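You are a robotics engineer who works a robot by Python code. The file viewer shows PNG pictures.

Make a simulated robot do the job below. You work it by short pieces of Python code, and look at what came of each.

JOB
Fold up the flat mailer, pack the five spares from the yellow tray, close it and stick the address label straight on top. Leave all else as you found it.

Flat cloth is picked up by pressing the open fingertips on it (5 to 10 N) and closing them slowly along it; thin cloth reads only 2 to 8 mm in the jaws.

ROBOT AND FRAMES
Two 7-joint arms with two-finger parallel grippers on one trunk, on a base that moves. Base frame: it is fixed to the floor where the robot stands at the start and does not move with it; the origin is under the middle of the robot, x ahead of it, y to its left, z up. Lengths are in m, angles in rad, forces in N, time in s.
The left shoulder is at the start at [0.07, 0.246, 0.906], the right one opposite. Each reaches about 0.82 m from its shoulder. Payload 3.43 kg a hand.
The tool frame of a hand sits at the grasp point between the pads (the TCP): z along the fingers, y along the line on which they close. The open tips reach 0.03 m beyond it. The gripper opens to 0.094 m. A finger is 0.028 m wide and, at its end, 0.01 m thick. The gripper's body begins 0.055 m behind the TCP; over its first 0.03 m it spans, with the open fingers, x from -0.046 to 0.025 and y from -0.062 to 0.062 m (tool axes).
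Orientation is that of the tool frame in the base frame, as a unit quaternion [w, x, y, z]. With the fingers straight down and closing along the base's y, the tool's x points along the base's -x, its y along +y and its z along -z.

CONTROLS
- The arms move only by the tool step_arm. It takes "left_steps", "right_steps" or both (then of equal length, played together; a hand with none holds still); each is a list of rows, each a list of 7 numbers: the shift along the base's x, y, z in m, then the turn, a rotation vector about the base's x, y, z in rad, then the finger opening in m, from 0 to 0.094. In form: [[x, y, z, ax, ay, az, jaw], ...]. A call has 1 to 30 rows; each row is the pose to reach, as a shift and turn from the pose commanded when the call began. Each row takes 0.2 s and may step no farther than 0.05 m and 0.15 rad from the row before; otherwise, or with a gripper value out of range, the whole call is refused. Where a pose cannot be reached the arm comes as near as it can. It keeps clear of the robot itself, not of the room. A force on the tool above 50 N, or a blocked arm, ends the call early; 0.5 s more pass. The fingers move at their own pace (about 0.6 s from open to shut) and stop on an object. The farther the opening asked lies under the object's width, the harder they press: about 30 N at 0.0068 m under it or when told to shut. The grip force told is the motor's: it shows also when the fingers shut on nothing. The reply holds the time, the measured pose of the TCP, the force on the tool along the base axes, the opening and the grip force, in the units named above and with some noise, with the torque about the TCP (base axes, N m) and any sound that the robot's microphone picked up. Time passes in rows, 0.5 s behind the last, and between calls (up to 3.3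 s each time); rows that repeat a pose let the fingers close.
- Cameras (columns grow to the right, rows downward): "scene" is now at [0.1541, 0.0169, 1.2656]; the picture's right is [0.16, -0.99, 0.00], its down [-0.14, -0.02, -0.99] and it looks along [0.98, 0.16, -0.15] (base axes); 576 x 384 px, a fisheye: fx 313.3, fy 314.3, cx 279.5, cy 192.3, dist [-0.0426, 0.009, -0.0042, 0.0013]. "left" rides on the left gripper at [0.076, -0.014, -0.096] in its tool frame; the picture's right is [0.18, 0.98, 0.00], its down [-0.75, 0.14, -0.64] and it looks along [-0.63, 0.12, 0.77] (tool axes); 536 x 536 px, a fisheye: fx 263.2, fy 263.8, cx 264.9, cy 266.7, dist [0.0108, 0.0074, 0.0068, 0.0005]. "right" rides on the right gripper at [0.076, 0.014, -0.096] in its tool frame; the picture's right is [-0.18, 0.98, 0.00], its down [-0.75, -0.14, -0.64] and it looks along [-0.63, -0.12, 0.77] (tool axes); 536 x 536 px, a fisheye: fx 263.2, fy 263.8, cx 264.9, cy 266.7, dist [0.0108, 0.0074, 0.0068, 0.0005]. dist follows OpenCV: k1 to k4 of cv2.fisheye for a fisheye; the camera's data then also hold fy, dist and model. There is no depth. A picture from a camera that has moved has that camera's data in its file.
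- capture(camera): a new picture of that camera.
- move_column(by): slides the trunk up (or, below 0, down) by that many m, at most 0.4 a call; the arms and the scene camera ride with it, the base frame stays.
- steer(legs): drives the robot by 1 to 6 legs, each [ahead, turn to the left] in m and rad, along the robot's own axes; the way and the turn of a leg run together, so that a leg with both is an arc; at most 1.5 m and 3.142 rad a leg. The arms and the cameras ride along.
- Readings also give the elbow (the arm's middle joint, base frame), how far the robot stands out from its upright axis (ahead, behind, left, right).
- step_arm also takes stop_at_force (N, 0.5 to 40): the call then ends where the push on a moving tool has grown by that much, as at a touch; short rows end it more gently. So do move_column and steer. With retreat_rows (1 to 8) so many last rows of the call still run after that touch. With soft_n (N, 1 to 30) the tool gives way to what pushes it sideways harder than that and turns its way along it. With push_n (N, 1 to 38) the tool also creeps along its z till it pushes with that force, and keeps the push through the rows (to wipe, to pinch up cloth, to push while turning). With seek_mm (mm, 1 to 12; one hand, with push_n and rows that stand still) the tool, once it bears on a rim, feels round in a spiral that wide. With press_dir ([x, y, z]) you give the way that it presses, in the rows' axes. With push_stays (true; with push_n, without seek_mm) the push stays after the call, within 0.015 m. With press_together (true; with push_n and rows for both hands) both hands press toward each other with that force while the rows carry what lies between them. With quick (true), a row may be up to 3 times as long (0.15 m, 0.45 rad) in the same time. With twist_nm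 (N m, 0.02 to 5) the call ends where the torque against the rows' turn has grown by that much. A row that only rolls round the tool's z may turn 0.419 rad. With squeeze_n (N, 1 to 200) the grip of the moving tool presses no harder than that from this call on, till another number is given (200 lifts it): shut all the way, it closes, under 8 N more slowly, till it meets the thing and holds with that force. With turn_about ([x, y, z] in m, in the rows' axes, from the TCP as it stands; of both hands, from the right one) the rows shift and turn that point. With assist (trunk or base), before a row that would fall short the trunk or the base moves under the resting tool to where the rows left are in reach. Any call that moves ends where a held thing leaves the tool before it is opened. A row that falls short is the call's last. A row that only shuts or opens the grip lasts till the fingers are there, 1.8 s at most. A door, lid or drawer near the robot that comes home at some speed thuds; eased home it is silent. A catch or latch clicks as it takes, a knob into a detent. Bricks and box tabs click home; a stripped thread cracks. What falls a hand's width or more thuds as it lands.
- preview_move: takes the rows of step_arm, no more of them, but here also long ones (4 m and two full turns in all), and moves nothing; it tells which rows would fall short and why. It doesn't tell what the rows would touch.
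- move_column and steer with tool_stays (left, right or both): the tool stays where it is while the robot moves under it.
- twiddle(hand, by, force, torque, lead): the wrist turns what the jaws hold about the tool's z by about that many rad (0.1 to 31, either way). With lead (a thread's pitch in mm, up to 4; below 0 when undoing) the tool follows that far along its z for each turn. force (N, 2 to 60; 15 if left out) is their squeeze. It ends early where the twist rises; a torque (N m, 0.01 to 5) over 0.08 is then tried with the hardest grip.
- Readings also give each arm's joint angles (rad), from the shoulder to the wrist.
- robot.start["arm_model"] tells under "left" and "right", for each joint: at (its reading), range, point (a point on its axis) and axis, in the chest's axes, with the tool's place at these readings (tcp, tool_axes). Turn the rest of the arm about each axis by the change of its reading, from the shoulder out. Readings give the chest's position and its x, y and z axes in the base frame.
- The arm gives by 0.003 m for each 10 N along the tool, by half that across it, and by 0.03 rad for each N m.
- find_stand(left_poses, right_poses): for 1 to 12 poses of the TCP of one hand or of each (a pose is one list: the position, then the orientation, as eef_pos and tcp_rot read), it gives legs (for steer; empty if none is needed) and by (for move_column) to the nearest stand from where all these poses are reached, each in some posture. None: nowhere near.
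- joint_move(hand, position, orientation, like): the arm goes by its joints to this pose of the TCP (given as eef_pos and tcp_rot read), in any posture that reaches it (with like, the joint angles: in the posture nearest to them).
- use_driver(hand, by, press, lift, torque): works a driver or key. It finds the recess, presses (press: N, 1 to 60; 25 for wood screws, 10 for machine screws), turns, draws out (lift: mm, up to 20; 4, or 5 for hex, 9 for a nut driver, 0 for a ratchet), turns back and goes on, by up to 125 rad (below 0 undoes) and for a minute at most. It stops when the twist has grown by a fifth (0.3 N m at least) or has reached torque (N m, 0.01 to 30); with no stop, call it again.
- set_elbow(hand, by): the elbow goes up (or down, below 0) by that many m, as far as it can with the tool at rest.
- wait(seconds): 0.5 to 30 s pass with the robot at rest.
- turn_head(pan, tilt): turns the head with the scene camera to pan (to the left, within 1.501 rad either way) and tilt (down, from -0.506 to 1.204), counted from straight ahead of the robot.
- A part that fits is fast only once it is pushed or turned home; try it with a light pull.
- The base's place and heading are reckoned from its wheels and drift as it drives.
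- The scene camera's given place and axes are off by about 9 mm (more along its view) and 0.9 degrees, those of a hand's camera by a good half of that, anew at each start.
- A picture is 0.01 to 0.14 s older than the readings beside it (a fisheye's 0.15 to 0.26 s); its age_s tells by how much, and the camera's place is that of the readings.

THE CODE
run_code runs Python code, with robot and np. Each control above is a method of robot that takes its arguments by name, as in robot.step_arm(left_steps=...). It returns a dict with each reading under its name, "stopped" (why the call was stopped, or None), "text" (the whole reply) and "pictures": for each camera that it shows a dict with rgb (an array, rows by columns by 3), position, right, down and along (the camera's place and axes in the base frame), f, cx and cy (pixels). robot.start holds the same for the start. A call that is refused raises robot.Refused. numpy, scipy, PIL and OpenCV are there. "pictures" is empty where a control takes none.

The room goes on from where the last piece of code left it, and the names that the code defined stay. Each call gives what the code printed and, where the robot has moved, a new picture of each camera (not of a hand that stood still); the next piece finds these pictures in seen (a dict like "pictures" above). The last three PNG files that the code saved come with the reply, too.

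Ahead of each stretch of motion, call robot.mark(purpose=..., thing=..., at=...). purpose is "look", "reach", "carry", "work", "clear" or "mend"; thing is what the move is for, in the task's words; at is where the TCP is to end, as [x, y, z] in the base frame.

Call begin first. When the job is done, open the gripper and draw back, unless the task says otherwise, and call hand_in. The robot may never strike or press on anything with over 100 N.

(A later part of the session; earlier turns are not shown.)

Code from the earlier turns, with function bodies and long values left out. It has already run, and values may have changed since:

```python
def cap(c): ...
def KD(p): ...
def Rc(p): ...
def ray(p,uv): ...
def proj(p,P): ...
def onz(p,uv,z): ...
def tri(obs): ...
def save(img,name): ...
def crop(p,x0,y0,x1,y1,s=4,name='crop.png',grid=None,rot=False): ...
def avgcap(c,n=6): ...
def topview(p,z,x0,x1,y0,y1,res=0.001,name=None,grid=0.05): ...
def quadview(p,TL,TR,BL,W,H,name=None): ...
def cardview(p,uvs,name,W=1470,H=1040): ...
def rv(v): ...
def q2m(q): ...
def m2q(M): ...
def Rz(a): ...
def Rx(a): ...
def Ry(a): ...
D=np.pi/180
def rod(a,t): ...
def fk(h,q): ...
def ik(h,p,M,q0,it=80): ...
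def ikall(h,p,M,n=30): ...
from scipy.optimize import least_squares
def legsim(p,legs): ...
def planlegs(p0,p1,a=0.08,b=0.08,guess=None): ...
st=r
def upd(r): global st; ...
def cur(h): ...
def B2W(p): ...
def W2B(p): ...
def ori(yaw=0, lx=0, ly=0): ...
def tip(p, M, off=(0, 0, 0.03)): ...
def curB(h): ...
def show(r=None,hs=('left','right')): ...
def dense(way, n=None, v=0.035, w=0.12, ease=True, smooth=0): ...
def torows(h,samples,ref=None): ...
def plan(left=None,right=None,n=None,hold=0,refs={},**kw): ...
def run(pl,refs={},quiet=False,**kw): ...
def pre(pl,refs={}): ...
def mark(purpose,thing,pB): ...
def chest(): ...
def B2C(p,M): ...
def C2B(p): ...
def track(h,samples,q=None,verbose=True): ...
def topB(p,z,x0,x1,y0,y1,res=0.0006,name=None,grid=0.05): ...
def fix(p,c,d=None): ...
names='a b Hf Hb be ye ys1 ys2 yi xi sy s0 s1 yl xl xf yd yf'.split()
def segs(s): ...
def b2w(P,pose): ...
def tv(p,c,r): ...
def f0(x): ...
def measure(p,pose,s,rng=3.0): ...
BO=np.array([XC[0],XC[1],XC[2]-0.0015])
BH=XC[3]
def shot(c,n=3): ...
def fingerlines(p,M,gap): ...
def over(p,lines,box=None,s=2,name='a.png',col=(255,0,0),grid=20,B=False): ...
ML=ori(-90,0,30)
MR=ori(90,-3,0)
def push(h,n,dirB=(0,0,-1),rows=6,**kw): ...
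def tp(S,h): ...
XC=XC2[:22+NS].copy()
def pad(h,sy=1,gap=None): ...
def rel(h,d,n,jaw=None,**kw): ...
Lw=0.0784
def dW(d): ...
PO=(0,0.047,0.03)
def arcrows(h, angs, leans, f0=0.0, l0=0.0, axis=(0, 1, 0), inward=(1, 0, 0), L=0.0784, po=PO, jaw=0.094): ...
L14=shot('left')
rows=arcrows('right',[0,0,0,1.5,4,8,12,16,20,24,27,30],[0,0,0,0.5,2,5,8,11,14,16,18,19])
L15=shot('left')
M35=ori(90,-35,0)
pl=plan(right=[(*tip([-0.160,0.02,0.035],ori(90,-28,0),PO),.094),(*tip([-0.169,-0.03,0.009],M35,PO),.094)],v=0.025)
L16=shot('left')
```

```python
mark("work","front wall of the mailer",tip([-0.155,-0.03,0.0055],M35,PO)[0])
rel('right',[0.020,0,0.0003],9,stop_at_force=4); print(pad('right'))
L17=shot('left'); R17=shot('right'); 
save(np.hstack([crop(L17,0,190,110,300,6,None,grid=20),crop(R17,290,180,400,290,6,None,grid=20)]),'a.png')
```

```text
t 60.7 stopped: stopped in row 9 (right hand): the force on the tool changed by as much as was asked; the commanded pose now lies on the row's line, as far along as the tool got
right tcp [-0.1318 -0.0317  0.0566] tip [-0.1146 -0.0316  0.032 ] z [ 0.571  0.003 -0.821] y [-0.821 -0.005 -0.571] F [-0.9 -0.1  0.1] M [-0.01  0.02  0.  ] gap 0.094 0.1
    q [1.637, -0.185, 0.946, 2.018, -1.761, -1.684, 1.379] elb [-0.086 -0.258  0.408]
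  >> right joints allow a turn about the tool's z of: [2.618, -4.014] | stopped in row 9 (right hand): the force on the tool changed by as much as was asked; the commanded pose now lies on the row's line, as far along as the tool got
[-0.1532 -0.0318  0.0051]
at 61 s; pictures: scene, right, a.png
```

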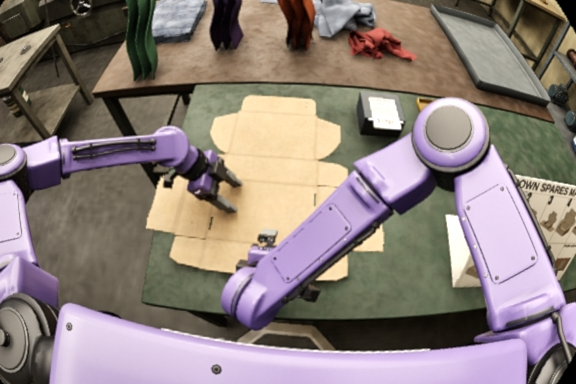

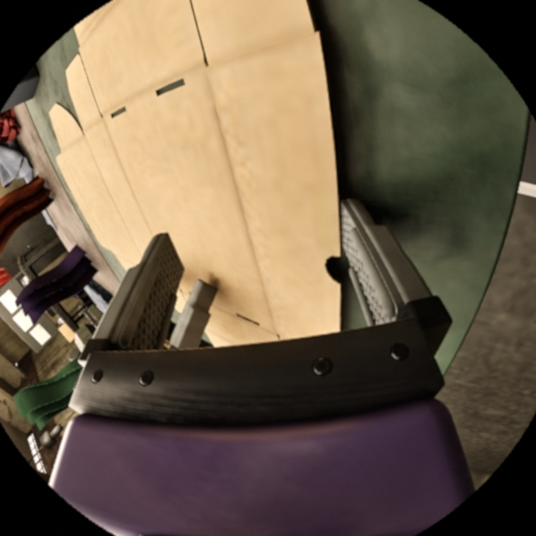

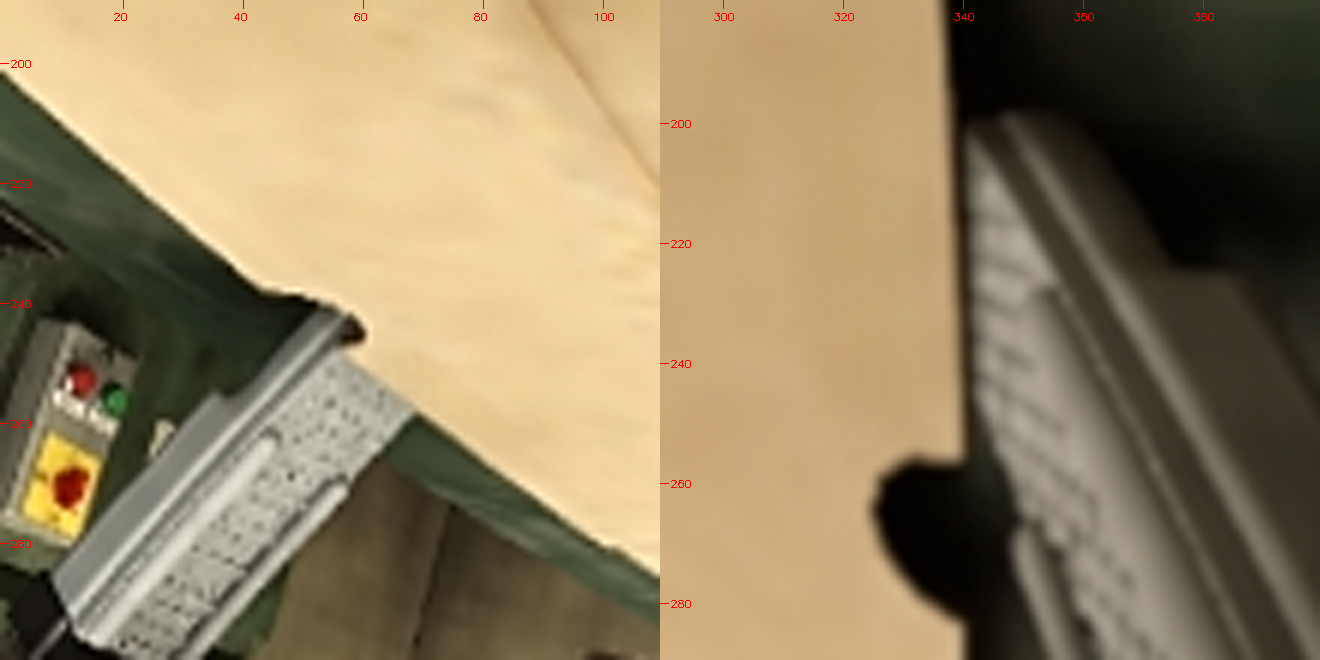

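```python
Xh=-0.080; psi=35*D; u=np.array([-np.sin(psi),0,np.cos(psi)])
def Cfront(f,s=None,rr=0.058,t=0.002):
    f*=D
    if s is not None: return np.array([Xh-Lw*np.cos(f),-0.032,Lw*np.sin(f)])-s*u
    return np.array([Xh-rr*np.cos(f)-t*np.sin(f),-0.032,0.002+rr*np.sin(f)-t*np.cos(f)])
Cs=[Cfront(f,s) for f,s in ((13,.009),(19,.010),(26,.012),(34,.015),(43,.018),(52,.020))]+[Cfront(f) for f in (62,72,82,92,101,107,110,110,110)]
print(np.array(Cs))
rows=[(*tip(c,M35,PO),.094) for c in Cs]
mark("work","front wall of the mailer",rows[-1][0])
run({'right':rows}); print(pad('right')); show(hs=('left',))
L18=shot('left'); save(L18['rgb'],'a.png')
```

```text
[[-0.1512 -0.032   0.0103]
 [-0.1484 -0.032   0.0173]
 [-0.1436 -0.032   0.0245]
 [-0.1364 -0.032   0.0316]
 [-0.127  -0.032   0.0387]
 [-0.1168 -0.032   0.0454]
 [-0.109  -0.032   0.0523]
 [-0.0998 -0.032   0.0565]
 [-0.0901 -0.032   0.0592]
 [-0.08   -0.032   0.06  ]
 [-0.0709 -0.032   0.0593]
 [-0.065  -0.032   0.0581]
 [-0.062  -0.032   0.0572]
 [-0.062  -0.032   0.0572]
 [-0.062  -0.032   0.0572]]
t 63.7 stopped: None
right tcp [-0.0439 -0.0303  0.1108] tip [-0.0267 -0.0305  0.0861] z [ 0.571 -0.005 -0.821] y [-0.821 -0.001 -0.571] F [-3.4 -0.7  2.8] M [-0.01  0.21  0.02] gap 0.094 0.0
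    q [1.724, -0.002, 1.054, 1.941, -1.728, -1.571, 1.045] elb [-0.079 -0.311  0.437]
  >> right joints allow a turn about the tool's z of: [1.92, -4.014]
[-0.0653 -0.0306  0.0593]
t 63.7 stopped: None
left tcp [0.0266 0.0831 0.0342] tip [0.0269 0.068  0.0083] z [ 0.009 -0.503 -0.864] y [1.    0.01  0.005] F [ 2.6  1.8 34.9] M [-0.02  0.33  0.07] gap 0.0599 0.0
    q [1.531, 0.909, 1.009, 1.726, -0.939, -0.759, -0.908] elb [-0.175  0.368  0.386]
  >> right joints allow a turn about the tool's z of: [1.92, -4.014]
at 64 s; pictures: scene, right, a.png
```

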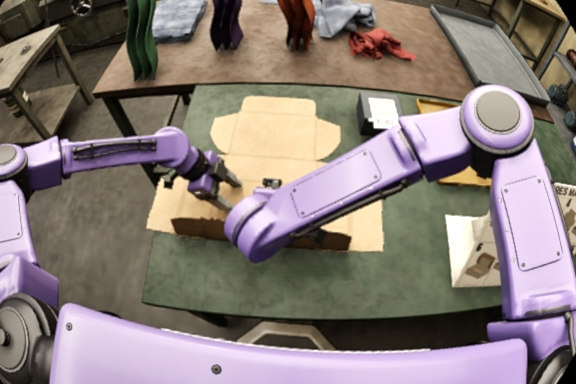

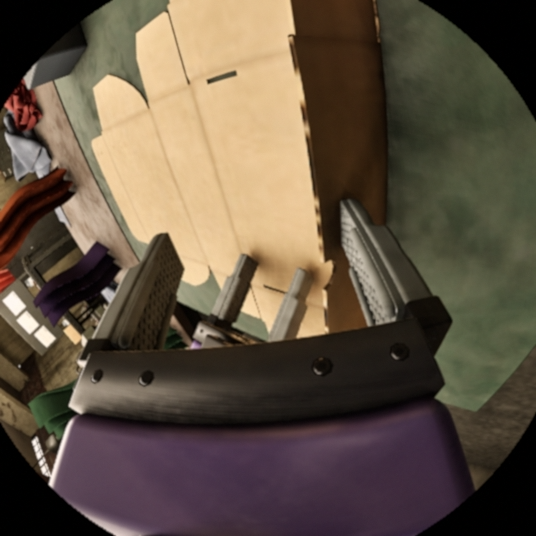

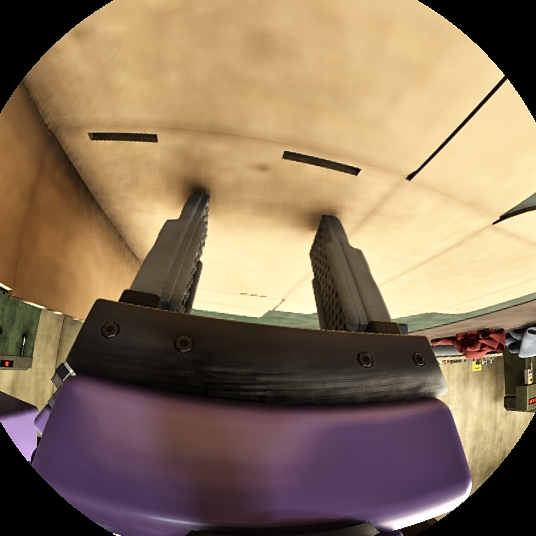

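```python
G=type('G',(),dict(a=.0816,b=.1259,H=.0784,be=.1228,ye=.2013,s1=.0785,s2=.0072,s3=.0755,xi=.0783,yl=.1147,Ll=.160,Lf=.072,yd=.184,yf=.111,z0=.002))
ANG=dict(F=0,K=0,Lid=0,Flap=0,eFL=0,eFR=0,eKL=0,eKR=0,oL=0,oR=0,sL=0,sR=0,iL=0,iR=0,dL=0,dR=0)
POSE=np.zeros(3)   # x,y,yaw of the box in frame B
def H4(p,axis,deg):
    T=np.eye(4); M=rv(np.array(axis,float)*deg*D); T[:3,:3]=M; T[:3,3]=np.array(p)-M@np.array(p,float); return T
def panels(A=None,pose=None):
    A={**ANG,**(A or {})}; pose=POSE if pose is None else pose; g=G; z=g.z0
    T0=np.eye(4); T0[:3,:3]=Rz(pose[2]); T0[:2,3]=pose[:2]
    if len(pose)>3: T0[:3,:3]=Rz(pose[2])@Rx(pose[4])@Ry(pose[5]); T0[2,3]=pose[3]
    out={}
    def add(n,T,pts): out[n]=(np.c_[np.array(pts,float),np.full(len(pts),z)]@T[:3,:3].T+T[:3,3],T)
    add('base',T0,[(-g.a,-g.b),(-g.a,g.b),(g.a,g.b),(g.a,-g.b)])
    TF=T0@H4((-g.a,0,z),(0,1,0),A['F']); TK=T0@H4((g.a,0,z),(0,-1,0),A['K']); xk=g.a+g.H; xl=xk+g.Ll
    add('F',TF,[(-g.a,-g.be),(-xk,-g.be),(-xk,g.be),(-g.a,g.be)]); add('K',TK,[(g.a,-g.be),(xk,-g.be),(xk,g.be),(g.a,g.be)])
    TL=TK@H4((xk,0,z),(0,-1,0),A['Lid']); add('Lid',TL,[(xk,-g.yl),(xl,-g.yl),(xl,g.yl),(xk,g.yl)])
    TP=TL@H4((xl,0,z),(0,-1,0),A['Flap']); xf=xl+g.Lf
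    add('Flap',TP,[(xl,-g.yf),(xf-.014,-g.yf),(xf-.004,-g.yf+.004),(xf,-g.yf+.014),(xf,g.yf-.014),(xf-.004,g.yf-.004),(xf-.014,g.yf),(xl,g.yf)])
    for sd,s in (('L',1),('R',-1)):
        for w,T,sx in (('F',TF,-1),('K',TK,1)):
            add('e'+w+sd,T@H4((0,s*g.be,z),(s,0,0),A['e'+w+sd]),[(sx*.085,s*g.be),(sx*.085,s*g.ye),(sx*.143,s*g.ye),(sx*.1555,s*.176),(sx*.1585,s*g.be)])
        y1=g.b+g.s1; y2=y1+g.s2; y3=y2+g.s3
        To=T0@H4((0,s*g.b,z),(s,0,0),A['o'+sd]); add('o'+sd,To,[(-.083,s*g.b),(-.083,s*y1),(.083,s*y1),(.083,s*g.b)])
        Ts=To@H4((0,s*y1,z),(s,0,0),A['s'+sd]); add('s'+sd,Ts,[(-.080,s*y1),(-.080,s*y2),(.080,s*y2),(.080,s*y1)])
        Ti=Ts@H4((0,s*y2,z),(s,0,0),A['i'+sd]); add('i'+sd,Ti,[(-.080,s*y2),(-.077,s*y3),(.077,s*y3),(.080,s*y2)])
        add('d'+sd,TL@H4((0,s*g.yl,z),(s,0,0),A['d'+sd]),[(.162,s*g.yl),(.166,s*.131),(.176,s*.147),(.198,s*.167),(.229,s*g.yd),(.291,s*g.yd),(.314,s*g.yl)])
    return out
def mlines(A=None,pose=None,only=None,col=(255,0,0)):
    L=[]
    for n,(P,T) in panels(A,pose).items():
        if only and n not in only: continue
        for i in range(len(P)): L.append((P[i],P[(i+1)%len(P)],col))
    return L
def ov(p,A=None,pose=None,only=None,box=None,s=2,name='a.png',extra=[]): return over(p,mlines(A,pose,only)+extra,box,s,name,B=True)
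def fitpts(obs,free,fitpose=False,A=None):
    # obs: (pic, panel, vertex index, pixel)
    A={**ANG,**(A or {})}; n=len(free)
    def f(x):
        Pn=panels({**A,**dict(zip(free,x[:n]))},POSE+x[n:]*[.001,.001,D] if fitpose else None)
        return np.ravel([proj(p,B2W(Pn[k][0][i]))[0]-uv for p,k,i,uv in obs])
    s=least_squares(f,np.r_[[A[k] for k in free],[0,0,0] if fitpose else []]); print(dict(zip(free,s.x[:n].round(1))),s.x[n:],'res',s.fun.round(1)); return s.x
R18=shot('right'); S18=shot('scene')
ov(R18,dict(F=108),box=(150,0,450,340),s=3,name='a.png')
mark("clear","front wall of the mailer",tip(Cfront(72),M35,PO)[0])
run({'right':[(*tip(Cfront(f),M35,PO),.094) for f in (105,96,87,79,72,72)]})
R19=shot('right'); L19=shot('left'); S19=shot('scene')
ov(R19,dict(F=88),box=(150,0,450,340),s=3,name='b.png'); ov(S19,dict(F=88),box=(130,130,410,300),s=4,name='c.png')
```

```text
t 65.2 stopped: None
right tcp [-0.0772 -0.0329  0.107 ] tip [-0.0598 -0.0326  0.0825] z [ 0.579  0.009 -0.815] y [-0.815  0.005 -0.579] F [-1.1 -0.   0.2] M [-0.01  0.1   0.01] gap 0.094 0.0
    q [1.728, -0.042, 1.037, 2.018, -1.73, -1.628, 1.182] elb [-0.081 -0.298  0.439]
  >> right joints allow a turn about the tool's z of: [1.92, -4.189]
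at 65 s; pictures: scene, right, a.png, b.png, c.png
```

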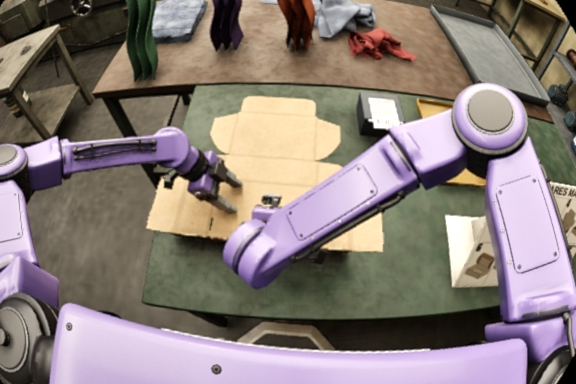

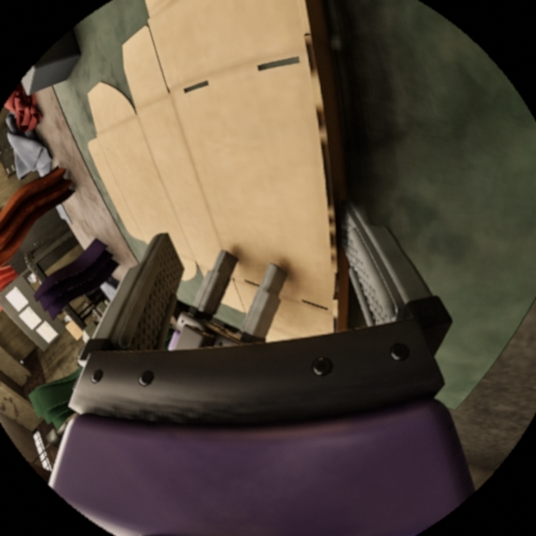

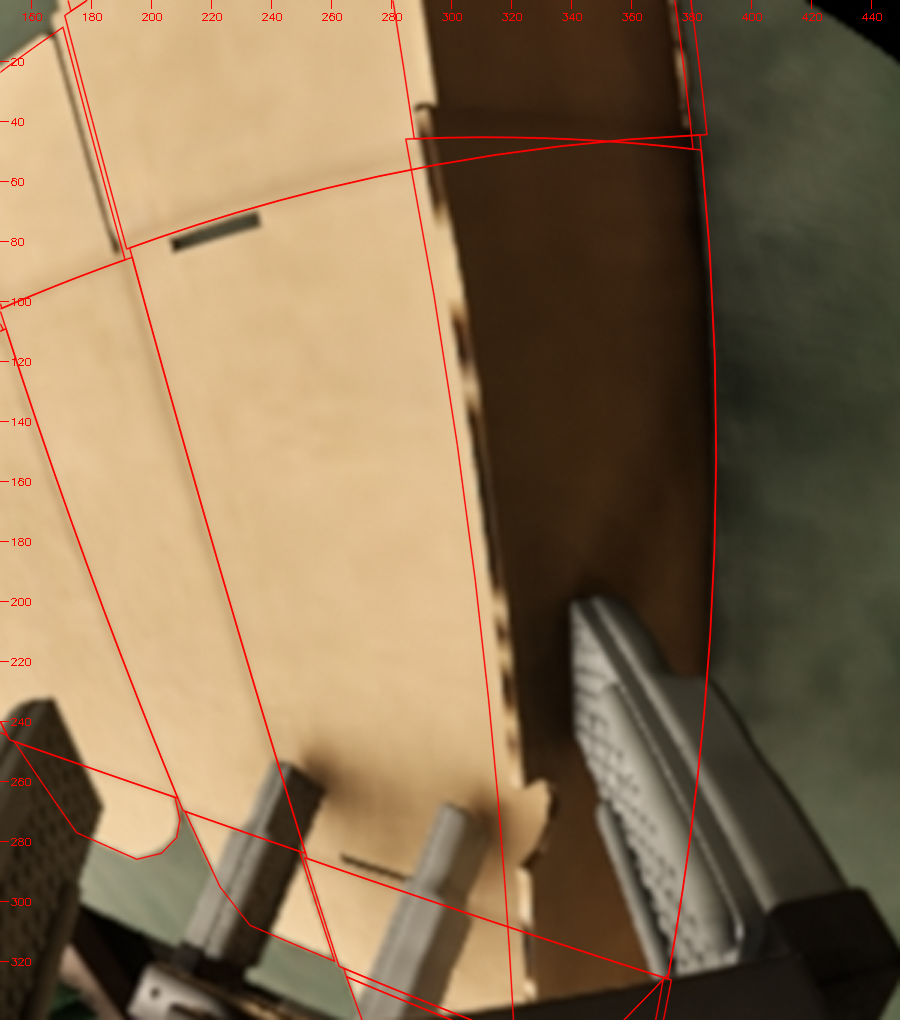

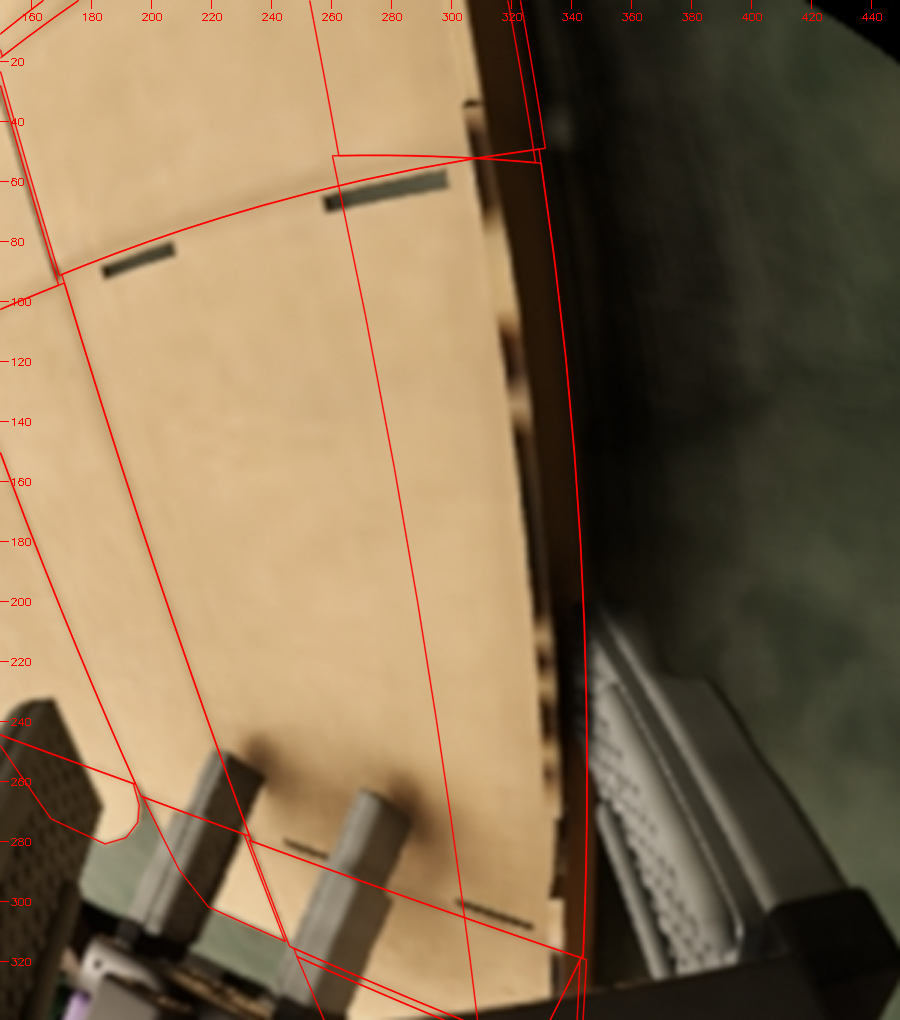

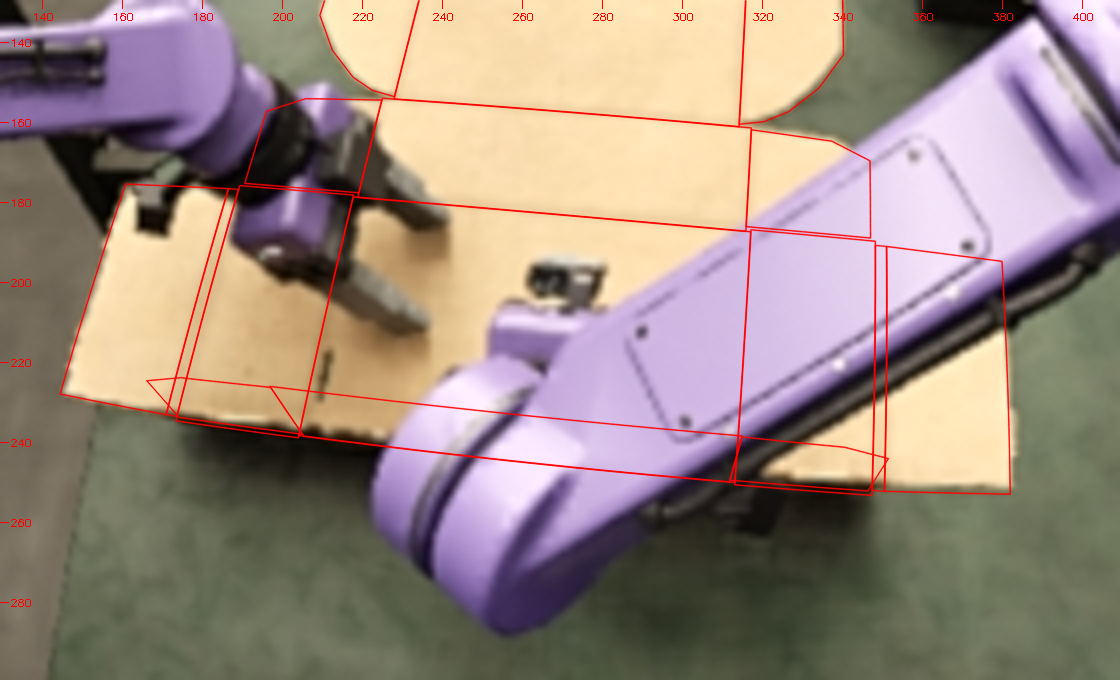

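```python
mark("clear","front wall of the mailer",tip(Cfront(55),M35,PO)[0])
run({'right':[(*tip(Cfront(f),M35,PO),.094) for f in (66,60,55)]})
R20=shot('right'); L20=shot('left')
mark("work","mailer base, hold it down",[0.048,0.083,0.035])
p,M=curB('left')
run(plan(left=[(p+[0.002,0,0.010],ML,0.05),(p+[0.02,0,0.009],ML,0.045),(p+[0.022,0,0.003],ML,0.045)],n=4,ease=False),quiet=True)
push('left',20,push_stays=True,rows=4)
R21=shot('right'); L21=shot('left'); S21=shot('scene')
ov(R21,dict(F=62),box=(150,0,450,340),s=3,name='b.png'); ov(S21,dict(F=62),box=(130,130,410,300),s=4,name='c.png')
```

```text
t 66.4 stopped: None
right tcp [-0.0932 -0.0327  0.0997] tip [-0.076  -0.0329  0.0751] z [ 0.575 -0.004 -0.818] y [-0.818 -0.002 -0.575] F [-1.1 -0.3 -0.9] M [0.01 0.04 0.02] gap 0.094 0.1
    q [1.723, -0.084, 1.023, 2.023, -1.709, -1.648, 1.232] elb [-0.08  -0.285  0.432]
  >> right joints allow a turn about the tool's z of: [1.745, -4.189]
t 68.5 stopped: None
left tcp [0.0443 0.0836 0.0353] tip [0.044  0.0687 0.0092] z [-0.008 -0.496 -0.868] y [ 1.    -0.01  -0.004] F [-6.8  0.8 19.6] M [-0.02  0.04  0.  ] gap 0.0454 0.1
    q [1.52, 0.86, 1.026, 1.646, -0.871, -0.806, -0.949] elb [-0.162  0.359  0.381]
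  >> left joints allow a turn about the tool's z of: [2.269, -5.236]
at 69 s; pictures: scene, right, left, b.png, c.png
```

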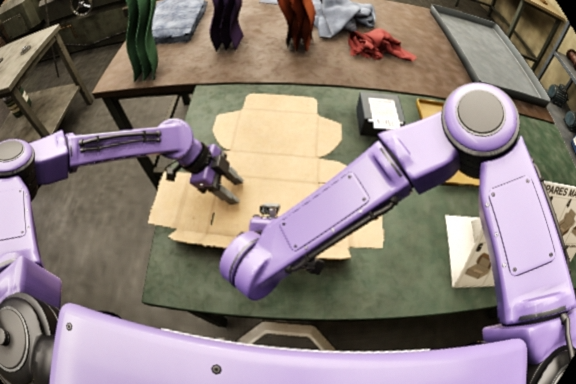

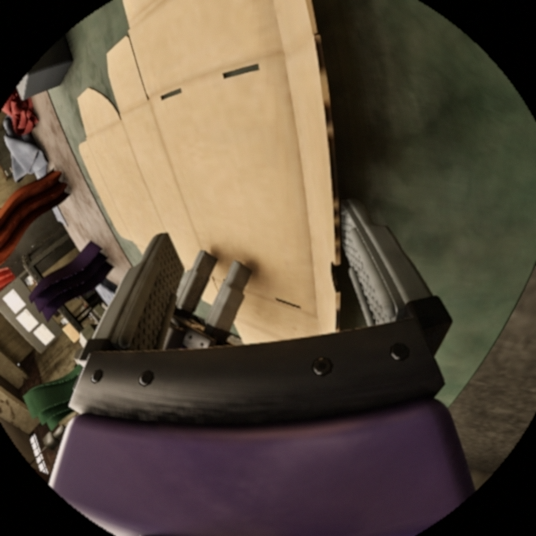

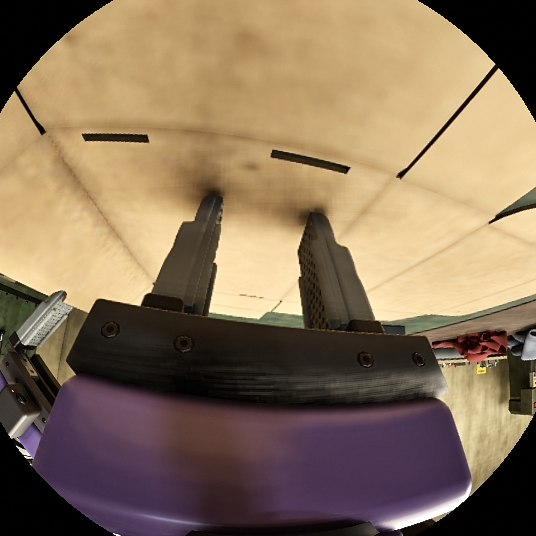

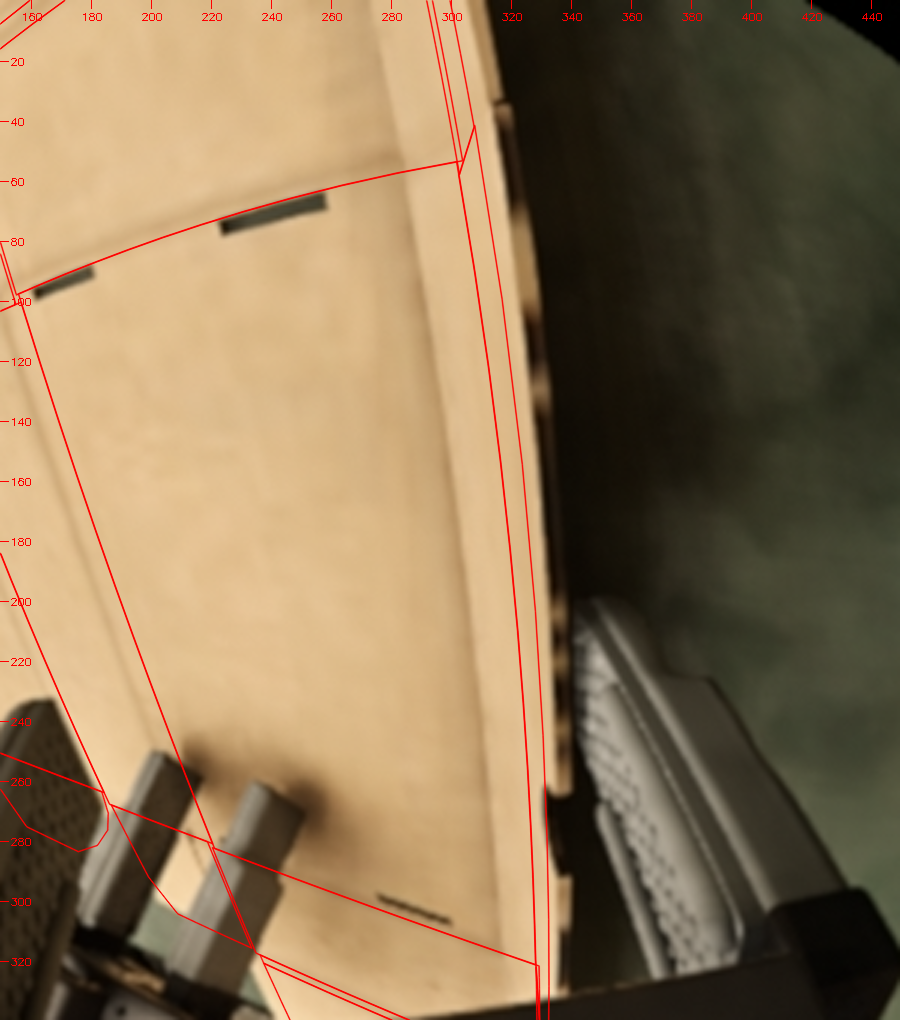

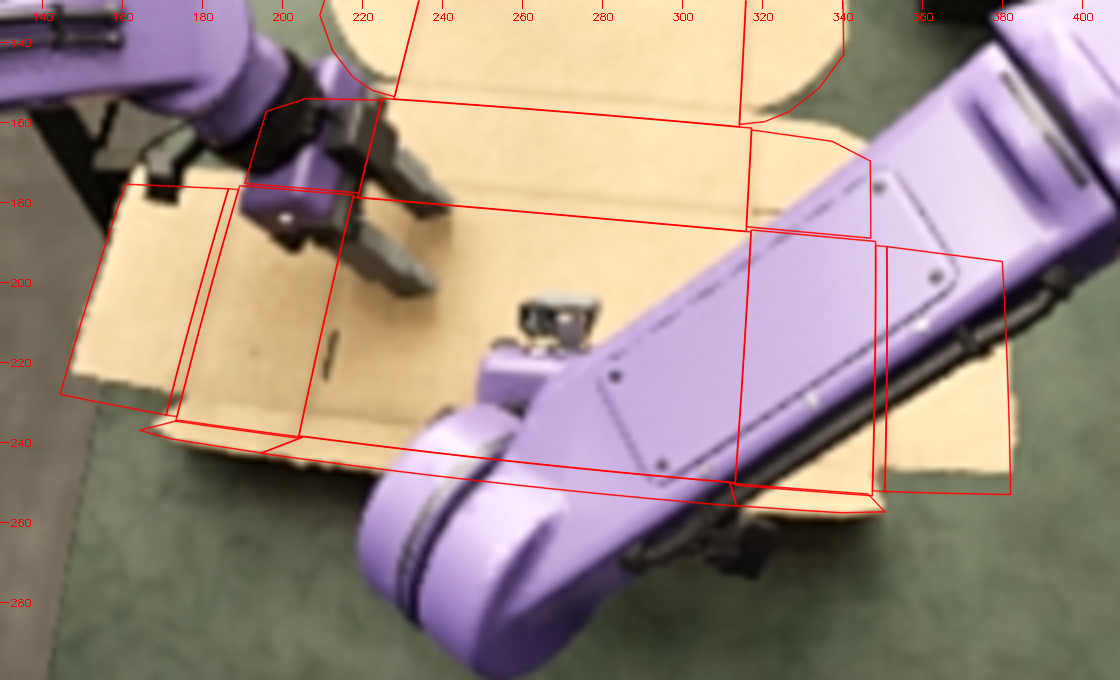

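```python
SH=dict(zip(names,XC[22:]))
def basefit(pics,pose=None,sel=None,rngs=(8,5,3,2),verbose=True):
    x=np.array(POSE if pose is None else pose,float)
    P,N,K=segs(SH)
    def wp(x): return np.r_[B2W([x[0],x[1],0.0005]),BH+x[2]]
    for rng in rngs:
        ms=[[a for a in measure(p,wp(x),SH,rng) if sel is None or sel(P[a[0]])] for p in pics]
        def f(x):
            W=b2w(P,wp(x)); return np.concatenate([((proj(p,W[[a[0] for a in m]])-np.array([a[1] for a in m]))*np.array([a[2] for a in m])).sum(1) for p,m in zip(pics,ms) if m])
        x=least_squares(f,x,loss='cauchy',f_scale=.7,x_scale=[.001,.001,.01]).x
    if verbose: print('pose',x,[len(m) for m in ms],np.median(np.abs(f(x))))
    return x
nf=lambda P:P[0]>-0.07
for p in (R21,L21,S21): basefit([p],[0.013,0,0],nf)
POSE=basefit([R21,L21,S21],[0.013,0,0],nf)
for Hh in (.0784,.081):
    G.H=Hh; fitpts([(R21,'F',1,(314,34))],['F'],A=dict(F=50))
G.H=.0784
a=ov(R21,dict(F=49),box=(150,0,450,340),s=3,name=None)
b=over(R20,mlines(dict(F=55),np.zeros(3)),(150,0,450,340),3,None,B=True)
save(np.hstack([a,b]),'a.png')
save(np.hstack([ov(L21,dict(F=49),box=(0,60,260,380),s=3,name=None),over(L20,mlines(dict(F=55),np.zeros(3)),(0,60,260,380),3,None,B=True)]),'b.png')
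show()
```

```text
pose [ 0.0161 -0.003  -0.0048] [87] 0.21495348134635744
pose [ 0.0127  0.0004 -0.0093] [59] 0.9060111670012729
pose [ 0.0153 -0.0019 -0.0033] [85] 0.1304769323184631
pose [ 0.0152 -0.0018 -0.0064] [86, 47, 85] 0.3797615122475665
{'F': np.float64(50.3)} [] res [0.5 7. ]
{'F': np.float64(50.8)} [] res [0.5 6.2]
t 68.5 stopped: None
left tcp [0.0443 0.0836 0.0353] tip [0.044  0.0687 0.0092] z [-0.008 -0.496 -0.868] y [ 1.    -0.01  -0.004] F [-6.8  0.8 19.6] M [-0.02  0.04  0.  ] gap 0.0454 0.1
    q [1.52, 0.86, 1.026, 1.646, -0.871, -0.806, -0.949] elb [-0.162  0.359  0.381]
right tcp [-0.0928 -0.0313  0.0991] tip [-0.0756 -0.0315  0.0745] z [ 0.573 -0.007 -0.819] y [-0.819 -0.003 -0.573] F [ 0.  -1.   0.3] M [-0.02 -0.   -0.02] gap 0.094 0.0
    q [1.724, -0.082, 1.025, 2.025, -1.707, -1.649, 1.23] elb [-0.081 -0.287  0.44 ]
  >> left joints allow a turn about the tool's z of: [2.269, -5.236]
at 69 s; pictures: a.png, b.png
```

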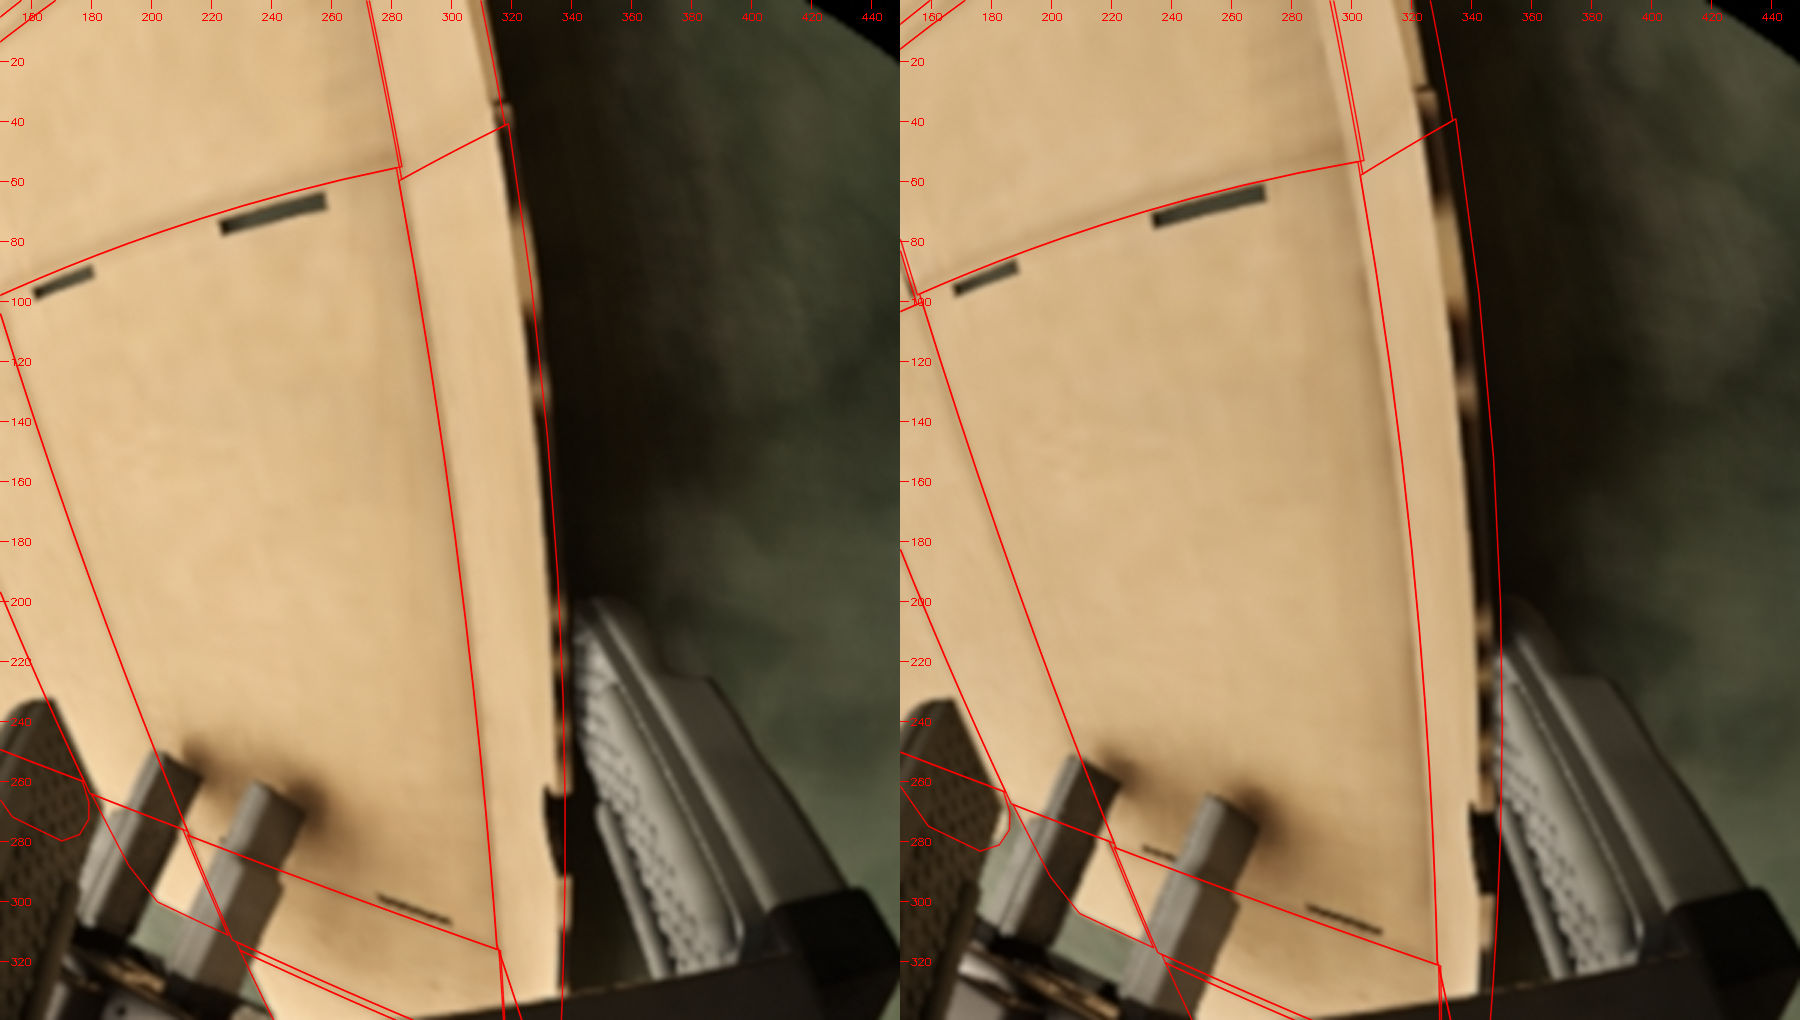

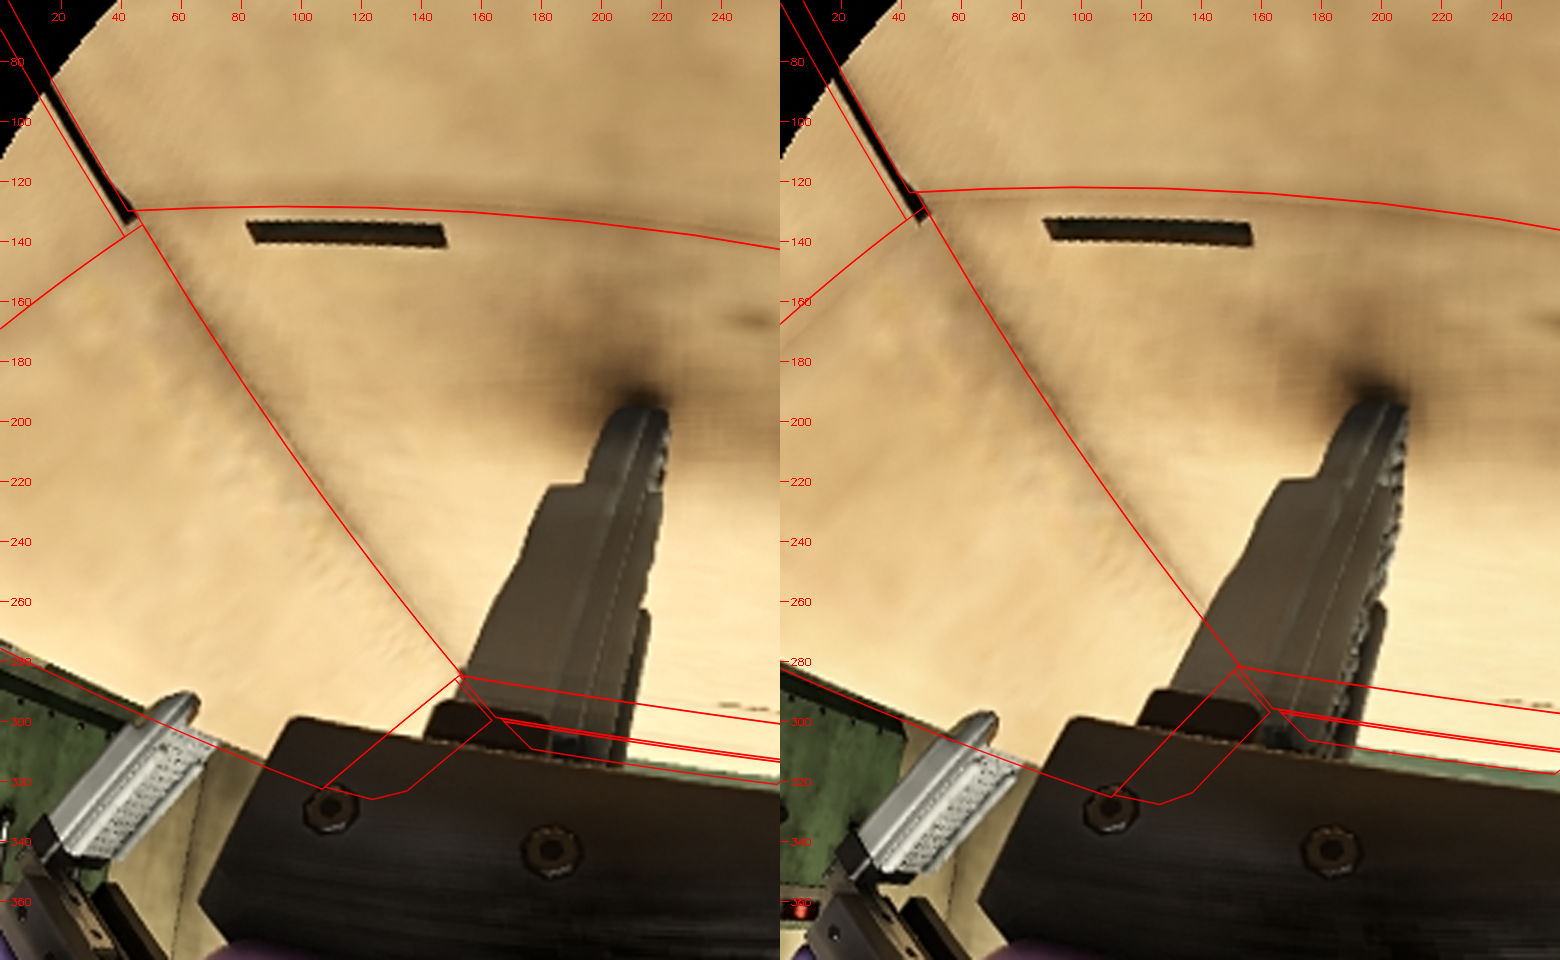

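```python
def rebase():
    global BO,BH,POSE
    BO=B2W([POSE[0],POSE[1],0]); BH=BH+POSE[2]; POSE=np.zeros(3)
POSE=np.array([0.0153,-0.002,-0.004]); rebase(); ANG['F']=49
def cmdref(h):
    # estimate of the commanded pose while the tool is loaded
    p,M=curB(h); F=Rz(-BH)@np.array(st[h+'_contact_force']); Ft=M.T@F
    return p-M@(Ft*np.array([.00015,.00015,.0003])),M
tL=tip([0.052,0.08,0.004],ML,(0.014,0,0.03))
mark("work","mailer base, hold it down",tL[0])
rf={'left':cmdref('left')}; p,M=curB('left')
pl={'left':[(p+[0,0,0.008],ML,0.04),(p+[0.004,0,0.012],ML,0.035),(tL[0]+[-0.004,0,0.010],ML,0.03),(tL[0]+[0,0,0.003],ML,0.03)]}
run(pl,refs=rf,quiet=True)
push('left',20,push_stays=True,rows=4)
angs=(56,66,78,90,102,114,126,137,146,150,150,150,150,150,150)
rows=[(*tip(Cfront(f,rr=0.060,t=0.002)+[0,0,0.003*max(0,(f-135)/15)],M35,PO),.094) for f in angs]
mark("work","front wall of the mailer",rows[-1][0])
run({'right':rows}); print(pad('right'))
R22=shot('right'); L22=shot('left'); S22=shot('scene')
POSE=basefit([R22,S22],[0,0,0],lambda P:P[0]>0.07)
ov(R22,dict(F=150),box=(150,0,450,340),s=3,name='a.png')
```

```text
t 70.8 stopped: None
left tcp [0.0537 0.0832 0.0349] tip [0.0538 0.0682 0.0089] z [ 0.004 -0.501 -0.865] y [1.    0.007 0.001] F [-0.1  1.6 20. ] M [ 0.01  0.05 -0.05] gap 0.03 0.1
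    q [1.504, 0.806, 1.049, 1.546, -0.803, -0.831, -0.993] elb [-0.17   0.349  0.381]
  >> left joints allow a turn about the tool's z of: [2.094, -5.236]
t 73.9 stopped: None
right tcp [-0.0097 -0.0317  0.0911] tip [ 0.007  -0.0315  0.0662] z [ 0.557  0.006 -0.83 ] y [-0.83  -0.001 -0.557] F [-8.6 -1.   5.9] M [-0.01  0.6   0.01] gap 0.094 0.1
    q [1.662, 0.037, 1.03, 1.798, -1.808, -1.443, 0.874] elb [-0.092 -0.318  0.421]
  >> right joints allow a turn about the tool's z of: [2.967, -3.84]
[-0.032  -0.0316  0.04  ]
pose [-0.0005 -0.0004  0.0107] [63, 58] 0.22120963951654463
at 74 s; pictures: scene, right, left, a.png
```

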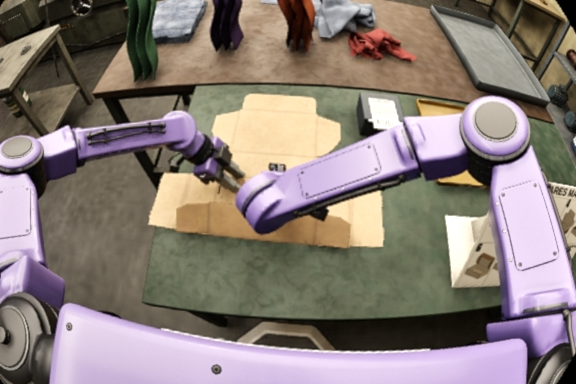

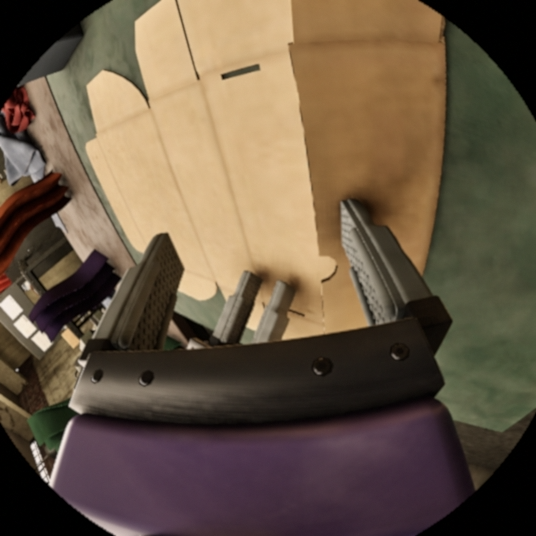

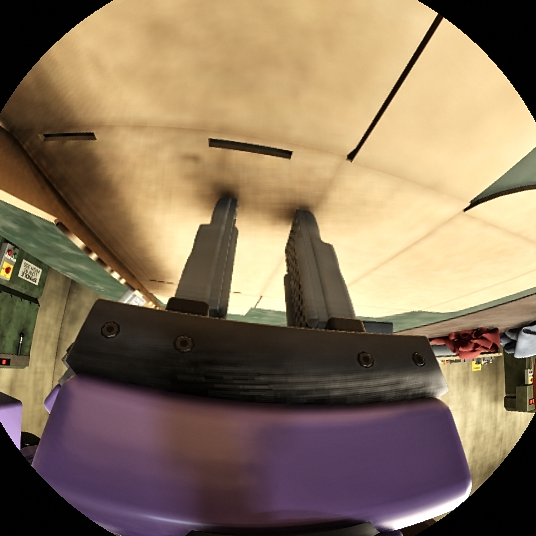

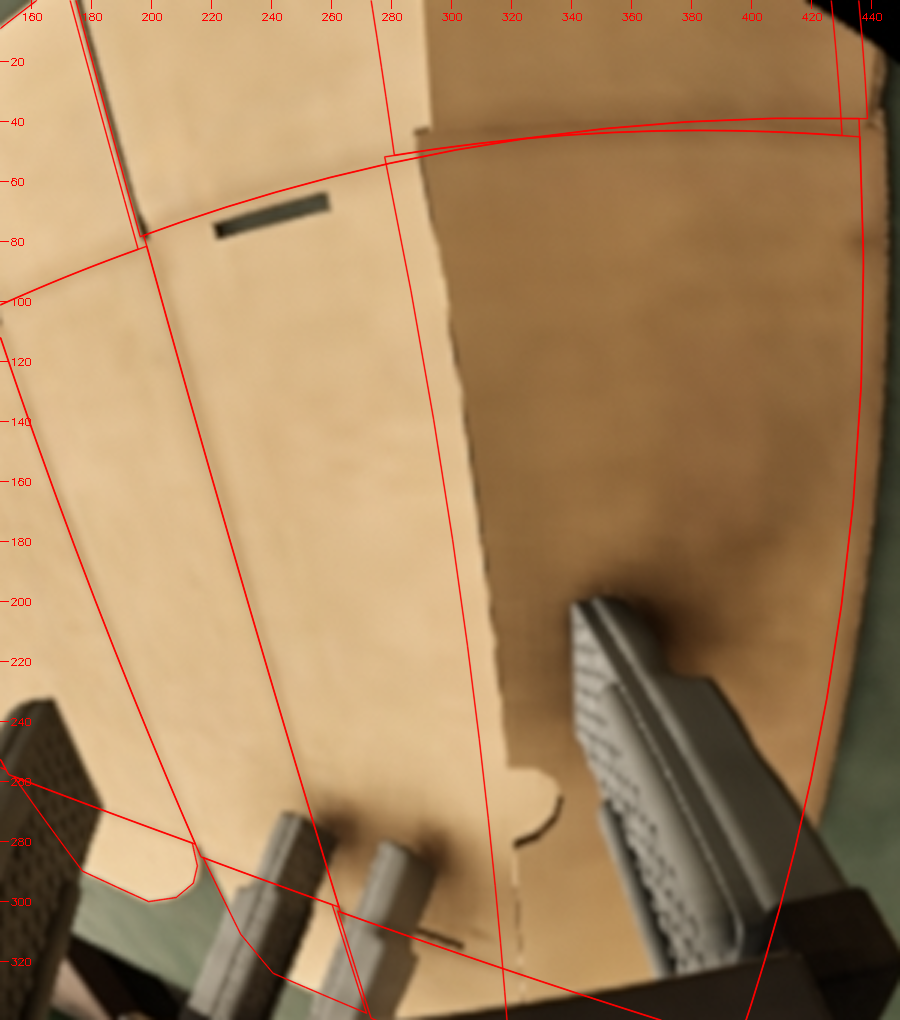

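```python
rebase()
fitpts([(R22,'F',1,(288,43))],['F'],A=dict(F=140))
rows=[(*tip(Cfront(f,rr=0.060,t=0.002),M35,PO),.094) for f in (138,124,108,92,78,66,58,55)]
mark("clear","front wall of the mailer",rows[-1][0])
run({'right':rows}); print(pad('right'))
R23=shot('right'); L23=shot('left'); S23=shot('scene')
POSE=basefit([R23,S23],[0,0,0],lambda P:P[0]>0.07)
a=ov(R23,dict(F=70),box=(150,0,450,340),s=3,name=None);b=ov(L23,dict(F=70),box=(0,40,300,380),s=3,name=None); save(np.hstack([a,b]),'a.png')
```

```text
{'F': np.float64(131.2)} [] res [0.2 0.4]
t 76.6 stopped: None
right tcp [-0.0939 -0.0341  0.098 ] tip [-0.0762 -0.0343  0.0738] z [ 0.591 -0.008 -0.806] y [-0.806  0.005 -0.591] F [ 0.1 -0.6  0.1] M [-0.01 -0.   -0.02] gap 0.094 0.1
    q [1.716, -0.054, 1.014, 2.019, -1.745, -1.646, 1.211] elb [-0.096 -0.291  0.436]
  >> right joints allow a turn about the tool's z of: [2.793, -4.189]
[-0.1141 -0.0341  0.046 ]
pose [ 0.0011 -0.0003  0.0014] [63, 68] 0.19211676652312992
at 77 s; pictures: scene, right, a.png
```

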